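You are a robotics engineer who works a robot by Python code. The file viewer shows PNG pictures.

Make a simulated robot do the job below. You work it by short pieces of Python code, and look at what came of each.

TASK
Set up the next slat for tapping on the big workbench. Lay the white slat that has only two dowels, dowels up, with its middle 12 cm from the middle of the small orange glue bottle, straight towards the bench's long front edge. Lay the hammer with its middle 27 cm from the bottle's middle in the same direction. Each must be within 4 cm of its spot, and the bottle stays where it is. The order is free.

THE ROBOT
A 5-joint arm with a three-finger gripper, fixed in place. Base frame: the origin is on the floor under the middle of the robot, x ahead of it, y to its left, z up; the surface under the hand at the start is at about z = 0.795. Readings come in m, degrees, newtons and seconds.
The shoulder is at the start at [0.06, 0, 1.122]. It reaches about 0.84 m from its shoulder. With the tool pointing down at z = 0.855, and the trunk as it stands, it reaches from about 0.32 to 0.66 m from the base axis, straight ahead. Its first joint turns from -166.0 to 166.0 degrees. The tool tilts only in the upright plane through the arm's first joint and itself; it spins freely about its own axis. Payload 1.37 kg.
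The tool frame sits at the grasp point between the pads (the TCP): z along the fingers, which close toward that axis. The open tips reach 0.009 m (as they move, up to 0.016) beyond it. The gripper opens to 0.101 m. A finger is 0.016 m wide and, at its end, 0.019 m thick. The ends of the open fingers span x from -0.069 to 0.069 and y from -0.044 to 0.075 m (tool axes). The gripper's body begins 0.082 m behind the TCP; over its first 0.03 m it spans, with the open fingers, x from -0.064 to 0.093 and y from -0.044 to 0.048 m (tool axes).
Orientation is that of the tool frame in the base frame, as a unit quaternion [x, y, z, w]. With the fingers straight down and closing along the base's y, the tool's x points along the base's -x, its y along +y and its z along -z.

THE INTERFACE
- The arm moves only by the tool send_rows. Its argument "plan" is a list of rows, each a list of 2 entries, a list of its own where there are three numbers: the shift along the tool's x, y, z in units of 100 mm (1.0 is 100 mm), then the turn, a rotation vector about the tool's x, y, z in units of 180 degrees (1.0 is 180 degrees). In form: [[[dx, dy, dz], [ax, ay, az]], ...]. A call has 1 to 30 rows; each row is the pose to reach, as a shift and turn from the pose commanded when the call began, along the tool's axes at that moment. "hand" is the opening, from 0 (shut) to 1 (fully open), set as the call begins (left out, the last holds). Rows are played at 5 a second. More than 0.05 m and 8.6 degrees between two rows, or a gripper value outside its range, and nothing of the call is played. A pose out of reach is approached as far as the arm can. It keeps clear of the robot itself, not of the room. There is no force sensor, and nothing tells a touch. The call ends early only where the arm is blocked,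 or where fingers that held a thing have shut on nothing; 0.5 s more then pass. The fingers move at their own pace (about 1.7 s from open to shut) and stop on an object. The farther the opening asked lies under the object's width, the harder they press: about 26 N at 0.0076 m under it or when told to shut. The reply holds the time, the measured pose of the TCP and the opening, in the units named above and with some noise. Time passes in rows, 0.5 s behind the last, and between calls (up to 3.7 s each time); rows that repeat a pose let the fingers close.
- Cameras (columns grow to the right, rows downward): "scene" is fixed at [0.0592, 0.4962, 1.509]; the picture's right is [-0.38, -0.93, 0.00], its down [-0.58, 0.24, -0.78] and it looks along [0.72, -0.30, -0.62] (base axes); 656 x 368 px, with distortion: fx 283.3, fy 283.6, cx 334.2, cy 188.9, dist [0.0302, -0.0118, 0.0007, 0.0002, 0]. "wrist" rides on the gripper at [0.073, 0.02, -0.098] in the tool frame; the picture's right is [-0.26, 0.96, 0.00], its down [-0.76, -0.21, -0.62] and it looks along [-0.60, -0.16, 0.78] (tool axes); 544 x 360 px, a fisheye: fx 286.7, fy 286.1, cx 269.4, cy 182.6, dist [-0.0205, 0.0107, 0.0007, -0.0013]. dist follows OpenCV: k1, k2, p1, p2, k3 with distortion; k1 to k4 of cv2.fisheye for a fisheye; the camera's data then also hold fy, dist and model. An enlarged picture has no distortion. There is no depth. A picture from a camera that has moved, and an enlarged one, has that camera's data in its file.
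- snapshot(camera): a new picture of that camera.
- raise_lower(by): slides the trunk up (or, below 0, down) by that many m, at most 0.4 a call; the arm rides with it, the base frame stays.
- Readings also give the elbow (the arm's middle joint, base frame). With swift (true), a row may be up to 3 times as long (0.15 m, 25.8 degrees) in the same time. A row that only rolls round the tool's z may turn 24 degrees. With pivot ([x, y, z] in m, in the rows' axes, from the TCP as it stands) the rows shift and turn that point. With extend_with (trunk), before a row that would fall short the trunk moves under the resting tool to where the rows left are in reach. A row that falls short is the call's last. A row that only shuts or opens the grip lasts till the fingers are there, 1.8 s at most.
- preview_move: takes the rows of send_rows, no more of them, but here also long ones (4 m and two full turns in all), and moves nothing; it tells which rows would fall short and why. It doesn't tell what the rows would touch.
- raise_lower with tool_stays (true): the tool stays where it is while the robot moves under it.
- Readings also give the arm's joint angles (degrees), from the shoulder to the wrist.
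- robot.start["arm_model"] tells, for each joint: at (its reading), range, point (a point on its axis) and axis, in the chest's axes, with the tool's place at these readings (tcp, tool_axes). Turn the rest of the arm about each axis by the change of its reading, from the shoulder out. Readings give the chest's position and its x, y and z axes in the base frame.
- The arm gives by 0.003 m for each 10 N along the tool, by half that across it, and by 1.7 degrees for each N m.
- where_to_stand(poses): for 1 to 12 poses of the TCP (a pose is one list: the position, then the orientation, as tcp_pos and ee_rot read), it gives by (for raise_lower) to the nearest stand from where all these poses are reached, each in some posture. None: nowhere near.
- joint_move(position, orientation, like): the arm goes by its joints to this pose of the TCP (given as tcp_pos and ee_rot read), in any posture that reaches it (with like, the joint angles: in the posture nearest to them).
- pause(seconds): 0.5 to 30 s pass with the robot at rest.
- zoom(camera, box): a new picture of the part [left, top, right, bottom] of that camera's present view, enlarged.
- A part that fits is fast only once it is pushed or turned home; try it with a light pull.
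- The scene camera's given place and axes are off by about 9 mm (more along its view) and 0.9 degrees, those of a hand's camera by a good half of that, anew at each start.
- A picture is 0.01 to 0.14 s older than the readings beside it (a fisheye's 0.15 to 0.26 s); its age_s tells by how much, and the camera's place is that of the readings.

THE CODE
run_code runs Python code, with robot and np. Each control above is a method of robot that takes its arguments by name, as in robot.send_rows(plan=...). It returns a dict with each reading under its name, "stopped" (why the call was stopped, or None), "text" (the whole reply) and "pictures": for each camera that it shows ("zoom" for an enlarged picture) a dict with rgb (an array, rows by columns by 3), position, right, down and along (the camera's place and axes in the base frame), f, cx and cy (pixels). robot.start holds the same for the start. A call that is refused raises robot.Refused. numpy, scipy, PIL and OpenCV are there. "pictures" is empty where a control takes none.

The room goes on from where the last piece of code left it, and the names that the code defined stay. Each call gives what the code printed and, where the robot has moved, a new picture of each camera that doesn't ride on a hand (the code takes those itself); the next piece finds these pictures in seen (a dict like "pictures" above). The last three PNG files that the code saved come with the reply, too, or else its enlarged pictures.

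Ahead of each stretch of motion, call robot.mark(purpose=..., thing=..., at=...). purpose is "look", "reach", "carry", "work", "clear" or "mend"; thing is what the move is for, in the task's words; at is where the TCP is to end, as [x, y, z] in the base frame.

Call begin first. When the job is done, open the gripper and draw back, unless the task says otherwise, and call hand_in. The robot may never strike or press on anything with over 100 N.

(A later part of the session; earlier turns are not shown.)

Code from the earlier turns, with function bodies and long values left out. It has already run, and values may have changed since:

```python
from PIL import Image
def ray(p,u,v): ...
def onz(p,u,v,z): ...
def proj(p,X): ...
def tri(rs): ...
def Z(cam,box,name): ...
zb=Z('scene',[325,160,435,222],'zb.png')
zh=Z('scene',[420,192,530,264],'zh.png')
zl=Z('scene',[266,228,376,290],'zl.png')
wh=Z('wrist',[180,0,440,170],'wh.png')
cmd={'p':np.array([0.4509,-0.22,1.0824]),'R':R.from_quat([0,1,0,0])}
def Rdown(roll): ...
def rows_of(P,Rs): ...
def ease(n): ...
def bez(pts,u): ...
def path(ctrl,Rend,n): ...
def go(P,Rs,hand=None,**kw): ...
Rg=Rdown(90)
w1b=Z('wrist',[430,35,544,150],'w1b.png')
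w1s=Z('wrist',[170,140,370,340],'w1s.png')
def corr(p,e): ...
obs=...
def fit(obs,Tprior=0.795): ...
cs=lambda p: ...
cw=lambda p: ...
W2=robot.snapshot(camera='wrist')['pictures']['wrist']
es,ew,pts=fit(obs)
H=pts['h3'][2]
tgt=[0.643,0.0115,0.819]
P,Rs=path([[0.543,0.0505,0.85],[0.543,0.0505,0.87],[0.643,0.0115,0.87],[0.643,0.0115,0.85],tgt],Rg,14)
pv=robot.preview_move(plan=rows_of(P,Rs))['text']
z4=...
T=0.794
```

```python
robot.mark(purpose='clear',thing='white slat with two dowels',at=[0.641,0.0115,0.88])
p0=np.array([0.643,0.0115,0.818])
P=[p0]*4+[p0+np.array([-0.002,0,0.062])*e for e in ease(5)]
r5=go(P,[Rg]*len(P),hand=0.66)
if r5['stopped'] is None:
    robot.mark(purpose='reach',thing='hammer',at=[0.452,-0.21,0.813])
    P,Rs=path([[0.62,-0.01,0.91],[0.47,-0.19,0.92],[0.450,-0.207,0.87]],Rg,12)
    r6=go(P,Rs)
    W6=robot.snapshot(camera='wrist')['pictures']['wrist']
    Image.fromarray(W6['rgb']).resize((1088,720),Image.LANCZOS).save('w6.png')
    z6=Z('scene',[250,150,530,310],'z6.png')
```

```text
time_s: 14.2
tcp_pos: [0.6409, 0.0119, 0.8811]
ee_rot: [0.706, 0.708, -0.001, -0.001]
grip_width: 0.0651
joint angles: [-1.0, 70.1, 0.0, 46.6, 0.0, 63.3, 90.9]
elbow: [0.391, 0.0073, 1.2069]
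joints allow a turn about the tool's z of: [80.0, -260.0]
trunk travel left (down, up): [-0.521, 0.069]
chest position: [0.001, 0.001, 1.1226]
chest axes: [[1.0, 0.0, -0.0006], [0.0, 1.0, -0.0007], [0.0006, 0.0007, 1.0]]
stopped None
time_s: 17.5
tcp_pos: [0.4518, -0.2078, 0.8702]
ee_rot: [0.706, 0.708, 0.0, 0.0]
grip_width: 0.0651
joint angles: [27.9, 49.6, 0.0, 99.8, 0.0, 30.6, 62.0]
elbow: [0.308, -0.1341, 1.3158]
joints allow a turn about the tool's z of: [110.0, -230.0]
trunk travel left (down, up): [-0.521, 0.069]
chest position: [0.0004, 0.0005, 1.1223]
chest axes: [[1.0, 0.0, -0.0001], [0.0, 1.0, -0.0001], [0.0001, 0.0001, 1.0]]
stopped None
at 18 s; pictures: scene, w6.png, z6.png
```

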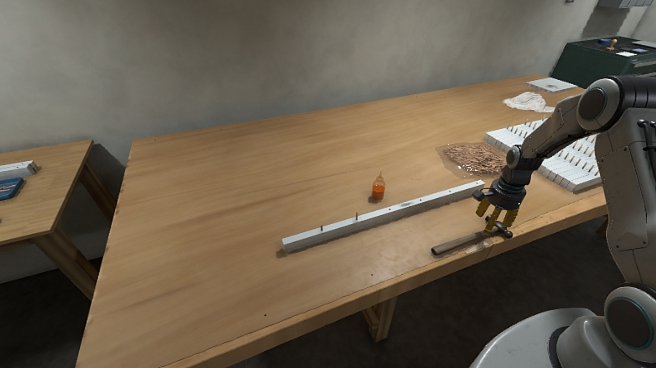

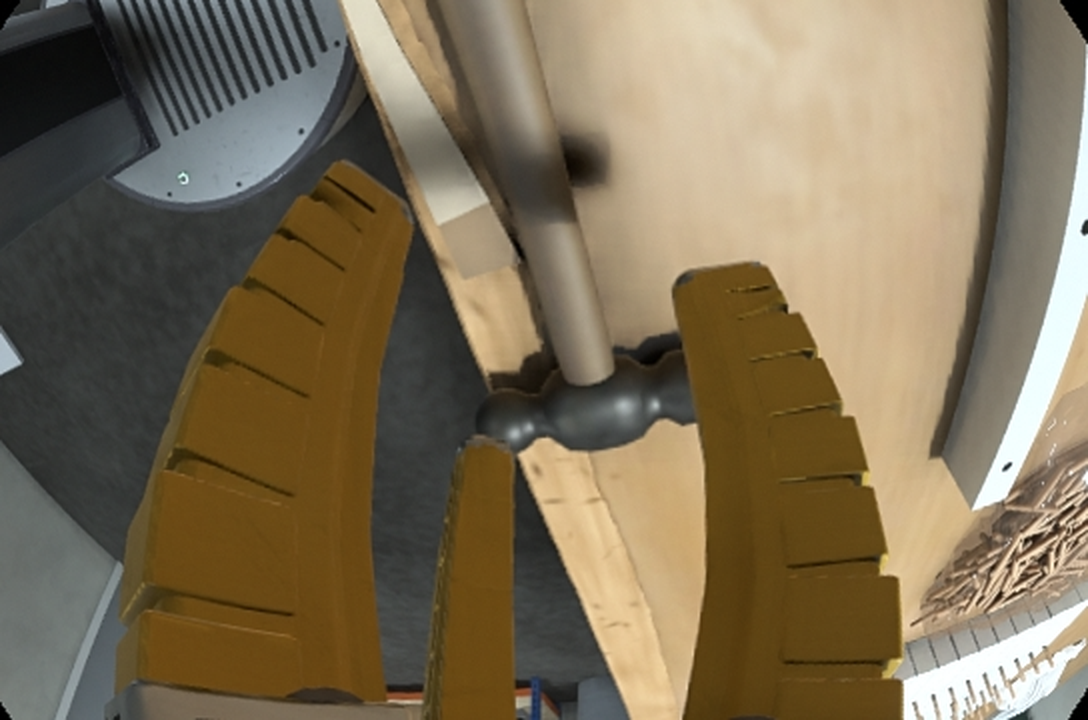

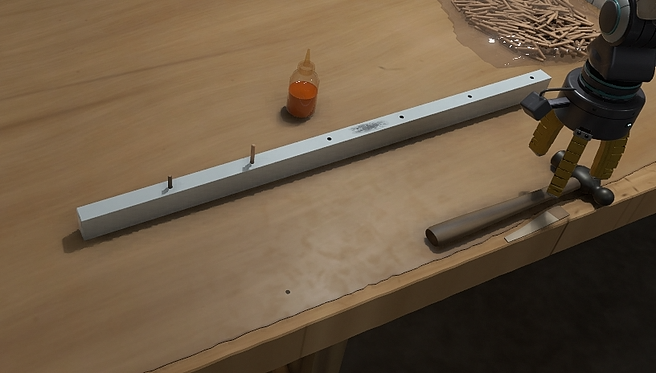

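```python
W6=robot.snapshot(camera='wrist')['pictures']['wrist']
w6z=Z('wrist',[190,60,370,240],'w6z.png')
print(W6['position'])
for n,uv in dict(a1=(438,0),a2=(523,0),b1=(520,240),b2=(579,225),c1=(563,375),c2=(613,365),ball=(507,420),ballin=(503,389)).items():
    print(n,onz(cw(W6),uv[0]/2-.25,uv[1]/2-.25,0.807))
print('tape3',tri([ray(cw(W6),465/2,279/2),ray(cw(wh),155,214),ray(cs(zh),422,259)]))
print('tape4',tri([ray(cw(W6),521/2,262/2),ray(cw(wh),164,245),ray(cs(zh),397,236)]))
print('ball',tri([ray(cw(W6),507/2,420/2),ray(cs(zh),501,219),ray(cw(wh),78,238)]))
zt_=0.8702-0.014
for uv in [(340,160),(410,215),(465,440),(510,448),(678,280),(760,262)]:
    print('tip',onz(cw(W6),uv[0]/2,uv[1]/2,zt_)-np.array(r6['tcp_pos']))
```

```text
[ 0.4713 -0.1348  0.9689]
a1 [ 0.4467 -0.1278  0.807 ]
a2 [ 0.4685 -0.1347  0.807 ]
b1 [ 0.4476 -0.2055  0.807 ]
b2 [ 0.4665 -0.2052  0.807 ]
c1 [ 0.4476 -0.2613  0.807 ]
c2 [ 0.4662 -0.2616  0.807 ]
ball [ 0.4213 -0.2776  0.807 ]
ballin [ 0.4246 -0.2621  0.807 ]
tape3 (array([ 0.4218, -0.2231,  0.7925]), [0.0013381383305821474, 0.0006653775799461307, 0.0009390296596060254])
tape4 (array([ 0.4429, -0.2223,  0.7929]), [0.0018310671868780382, 0.0004999220316689288, 0.0014974834692436847])
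ball (array([ 0.4203, -0.282 ,  0.8053]), [0.0019466514342748773, 0.0016836838493629574, 0.0007393818430436902])
tip [-0.0273  0.0535 -0.014 ]
tip [-0.0173  0.0366 -0.014 ]
tip [-0.0284 -0.0306 -0.014 ]
tip [-0.017  -0.0369 -0.014 ]
tip [ 0.036   0.0055 -0.014 ]
tip [ 0.0562  0.0058 -0.014 ]
at 18 s; pictures: w6z.png
```

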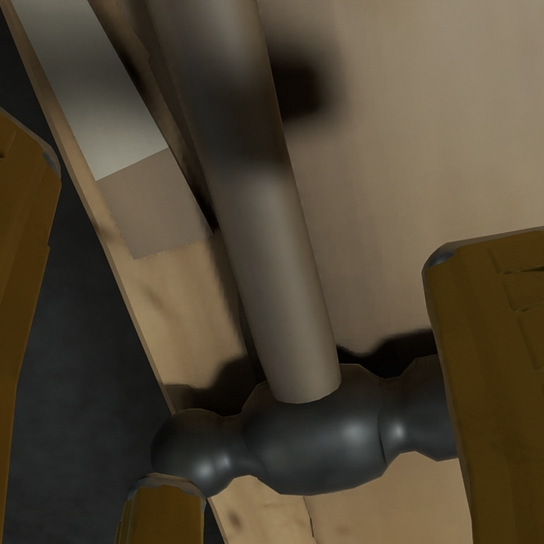

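```python
g=[0.4503,-0.216,0.812]
robot.mark(purpose='reach',thing='hammer',at=g)
P,Rs=path([[0.4503,-0.216,0.85],g],Rg,6)
r7=go(P,Rs,hand=0.55)
W7=robot.snapshot(camera='wrist')['pictures']['wrist']
Image.fromarray(W7['rgb']).resize((1088,720),Image.LANCZOS).save('w7.png')
if r7['stopped'] is None and r7['tcp_pos'][2]<0.816:
    r8=go([cmd['p']],[Rg],hand=0.0)
    W8=robot.snapshot(camera='wrist')['pictures']['wrist']
    Image.fromarray(W8['rgb']).resize((1088,720),Image.LANCZOS).save('w8.png')
    z8=Z('scene',[420,192,530,264],'z8.png')
```

```text
time_s: 19.1
tcp_pos: [0.4519, -0.2154, 0.8116]
ee_rot: [0.706, 0.708, 0.0, 0.0]
grip_width: 0.0544
joint angles: [28.9, 58.0, 0.0, 97.2, 0.0, 24.9, 60.9]
elbow: [0.3251, -0.1472, 1.2715]
joints allow a turn about the tool's z of: [110.0, -230.0]
trunk travel left (down, up): [-0.521, 0.069]
chest position: [0.0004, 0.0004, 1.1223]
chest axes: [[1.0, 0.0, -0.0001], [0.0, 1.0, 0.0], [0.0001, 0.0, 1.0]]
stopped None
time_s: 20.4
tcp_pos: [0.4518, -0.2161, 0.8118]
ee_rot: [0.706, 0.709, 0.0, 0.001]
grip_width: 0.023
joint angles: [28.9, 58.0, 0.0, 97.2, 0.0, 24.8, 60.9]
elbow: [0.3251, -0.1472, 1.2715]
joints allow a turn about the tool's z of: [110.0, -230.0]
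trunk travel left (down, up): [-0.521, 0.069]
chest position: [0.0006, 0.0004, 1.1224]
chest axes: [[1.0, 0.0, -0.0002], [0.0, 1.0, 0.0], [0.0002, 0.0, 1.0]]
stopped None
at 20 s; pictures: scene, w7.png, w8.png, z8.png
```

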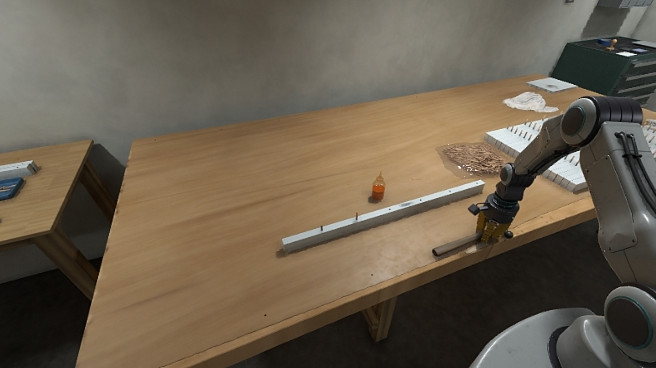

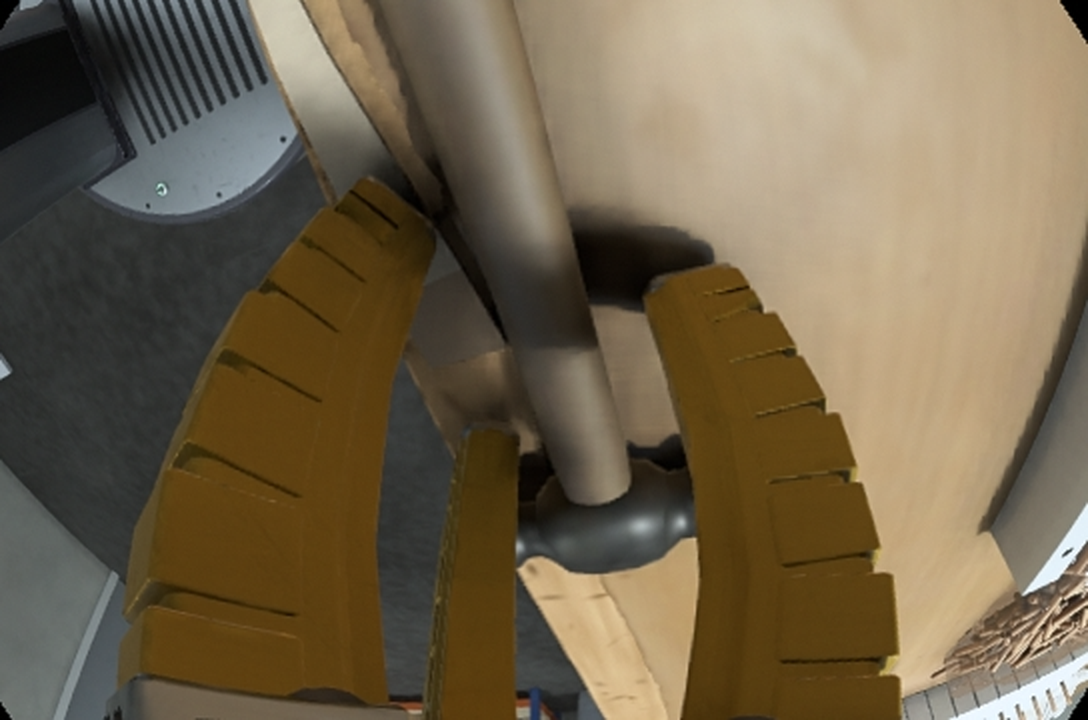

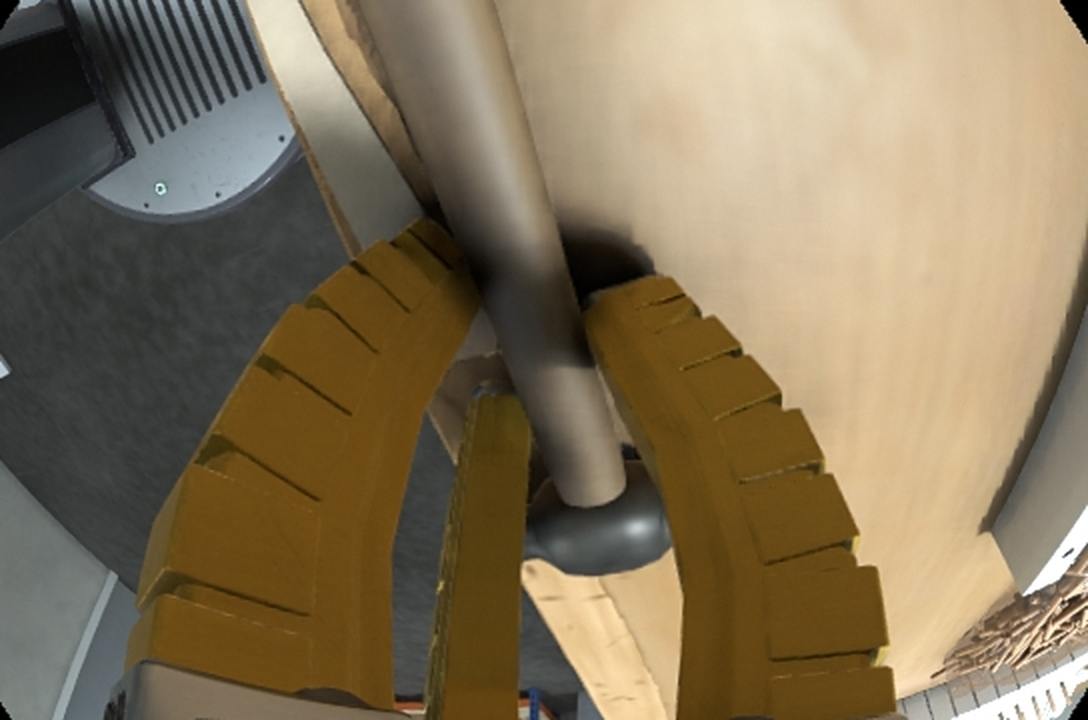

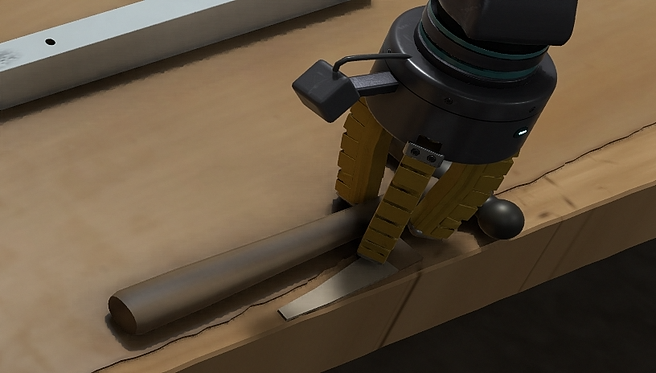

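```python
tgt=[0.492,-0.047,0.8115]
robot.mark(purpose='carry',thing='hammer',at=tgt)
P,Rs=path([[0.4503,-0.216,0.85],[0.4503,-0.216,0.87],[0.492,-0.047,0.87],[0.492,-0.047,0.85],tgt],Rg,16)
r9=go(P,Rs)
W9=robot.snapshot(camera='wrist')['pictures']['wrist']
Image.fromarray(W9['rgb']).resize((1088,720),Image.LANCZOS).save('w9.png')
z9=Z('scene',[350,195,490,285],'z9.png')
```

```text
time_s: 24.1
tcp_pos: [0.4929, -0.0482, 0.8125]
ee_rot: [0.707, 0.707, 0.0, 0.0]
grip_width: 0.0241
joint angles: [6.3, 56.7, 0.0, 100.8, 0.0, 22.3, 83.7]
elbow: [0.3573, -0.0319, 1.2794]
joints allow a turn about the tool's z of: [80.0, -250.0]
trunk travel left (down, up): [-0.521, 0.069]
chest position: [0.0006, 0.001, 1.1223]
chest axes: [[1.0, 0.0, -0.0003], [0.0, 1.0, -0.0005], [0.0003, 0.0005, 1.0]]
stopped None
at 24 s; pictures: scene, w9.png, z9.png
```

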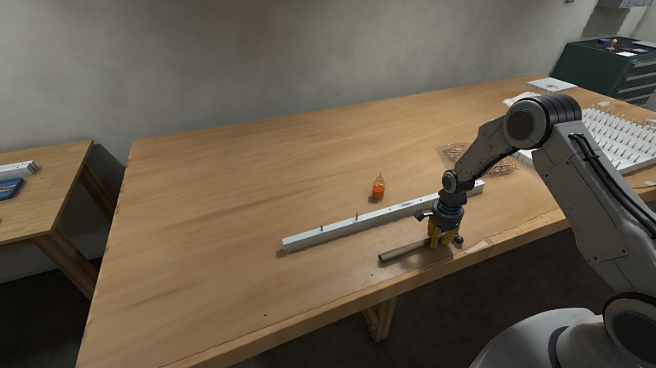

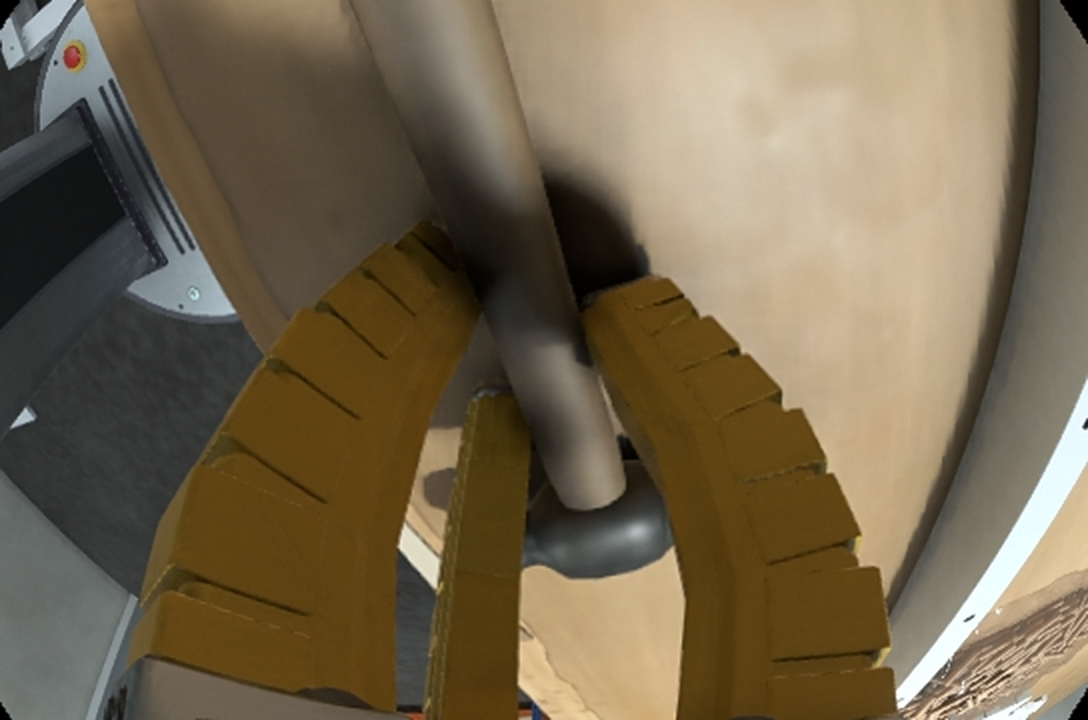

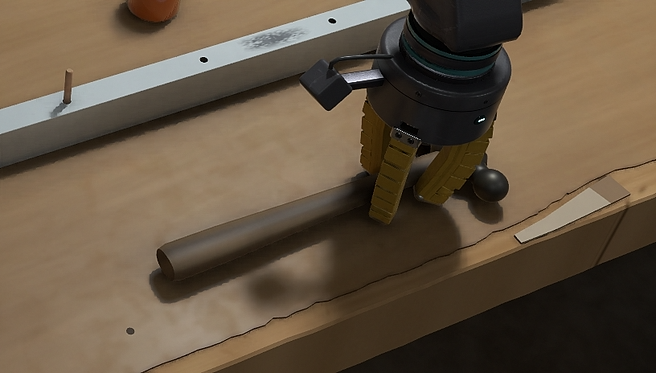

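```python
print('butt',onz(cs(z9),165,263,0.805),'ball',onz(cs(z9),492,187,0.807))
end=[0.46,-0.09,1.0]
robot.mark(purpose='clear',thing='hammer',at=end)
p0=cmd['p'].copy()
P,Rs=path([[0.490,-0.047,0.88],[0.490,-0.047,0.94],end],Rg,9)
P=[p0]*4+list(P)
r10=go(P,[Rg]*len(P),hand=0.54)
W10=robot.snapshot(camera='wrist')['pictures']['wrist']
Image.fromarray(W10['rgb']).resize((1088,720),Image.LANCZOS).save('w10.png')
z10=Z('scene',[250,150,530,310],'z10.png')
z11=Z('scene',[350,195,490,285],'z11.png')
```

```text
butt [0.4974 0.155  0.805 ] ball [ 0.4617 -0.1165  0.807 ]
time_s: 27.7
tcp_pos: [0.4601, -0.0889, 1.0021]
ee_rot: [0.707, 0.707, 0.0, 0.001]
grip_width: 0.0533
joint angles: [12.7, 29.7, 0.0, 105.3, 0.0, 44.9, 77.3]
elbow: [0.2515, -0.045, 1.3983]
joints allow a turn about the tool's z of: [90.0, -250.0]
trunk travel left (down, up): [-0.521, 0.069]
chest position: [0.0002, 0.0009, 1.1223]
chest axes: [[1.0, 0.0, 0.0001], [0.0, 1.0, -0.0004], [-0.0001, 0.0004, 1.0]]
stopped None
at 28 s; pictures: scene, w10.png, z10.png, z11.png
```

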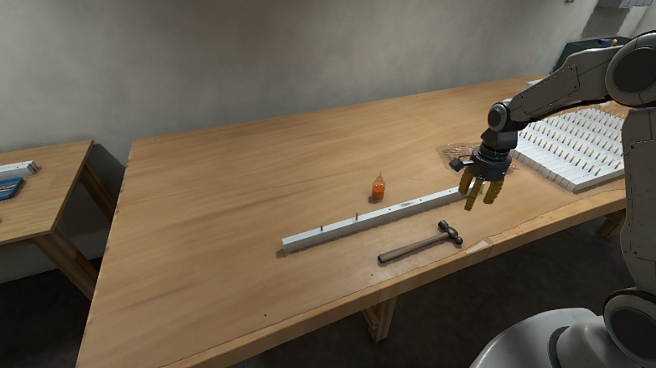

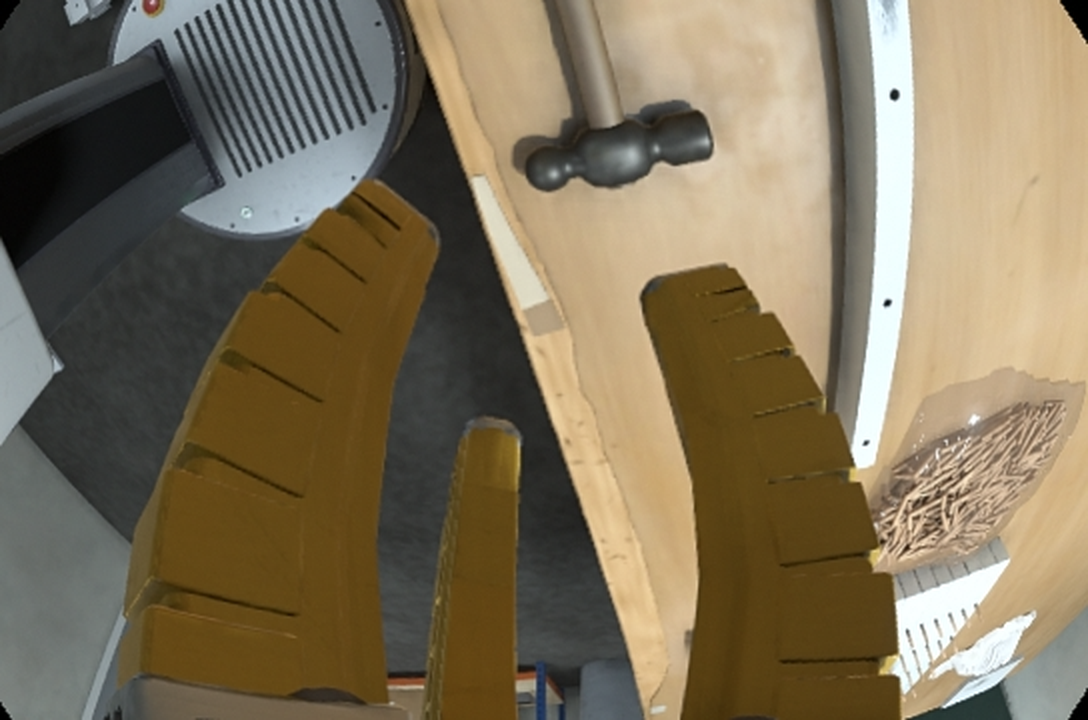

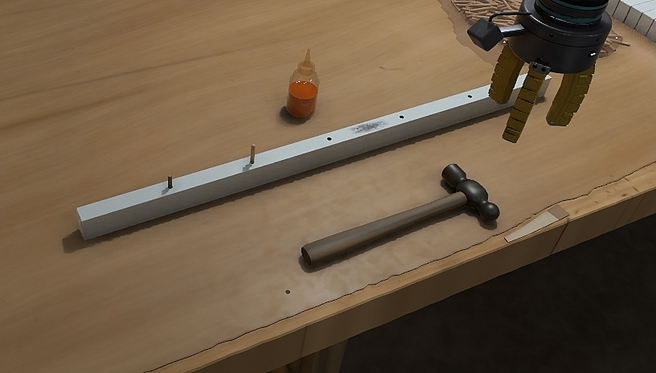

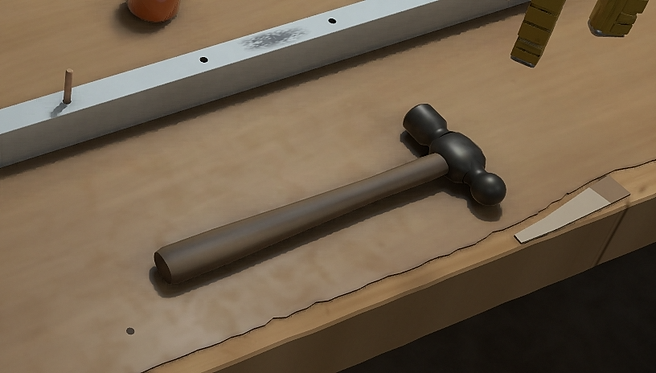

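```python
zb2=Z('scene',[325,160,435,222],'zb2.png')
B=onz(cs(zb2),313,218,T)
L=(onz(cs(z10),82,220,H)+onz(cs(z10),77,207,H))/2
Rr=(onz(cs(z6),551,78,H)+onz(cs(z6),541,69.5,H))/2
sm=(L+Rr)/2
butt=onz(cs(z11),162,266,0.805);top=onz(cw(W10),616/2,187/2,0.807)
hm=(butt+top)/2
print('bottle',B,'slat',L,Rr,sm,'hammer',butt,top,hm)
print('slat rel',(sm-B)[:2],'hammer rel',(hm-B)[:2])
print('holes by wrist',[onz(cw(W10),u/2,v/2,H) for u,v in [(894,94),(887,302),(866,442)]])
```

```text
bottle [0.7675 0.011  0.794 ] slat [0.6513 0.4146 0.8338] [ 0.6489 -0.3889  0.8338] [0.6501 0.0128 0.8338] hammer [0.4959 0.1583 0.805 ] [ 0.4936 -0.1292  0.807 ] [0.4947 0.0146 0.806 ]
slat rel [-0.1174  0.0018] hammer rel [-0.2728  0.0036]
holes by wrist [array([ 0.6496, -0.0931,  0.8338]), array([ 0.649 , -0.225 ,  0.8338]), array([ 0.6488, -0.3543,  0.8338])]
at 28 s; pictures: zb2.png
```

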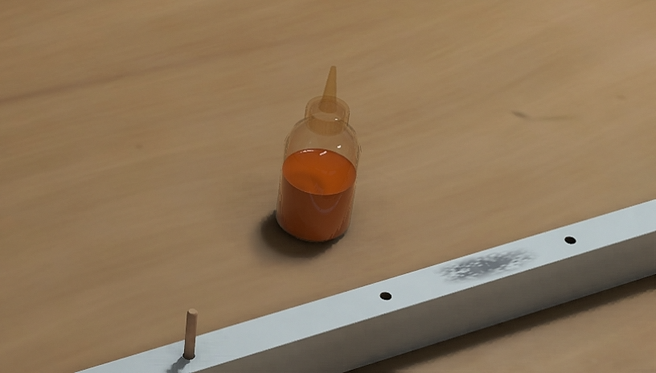

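Request:
hand_in()

```text
Handed in.
```

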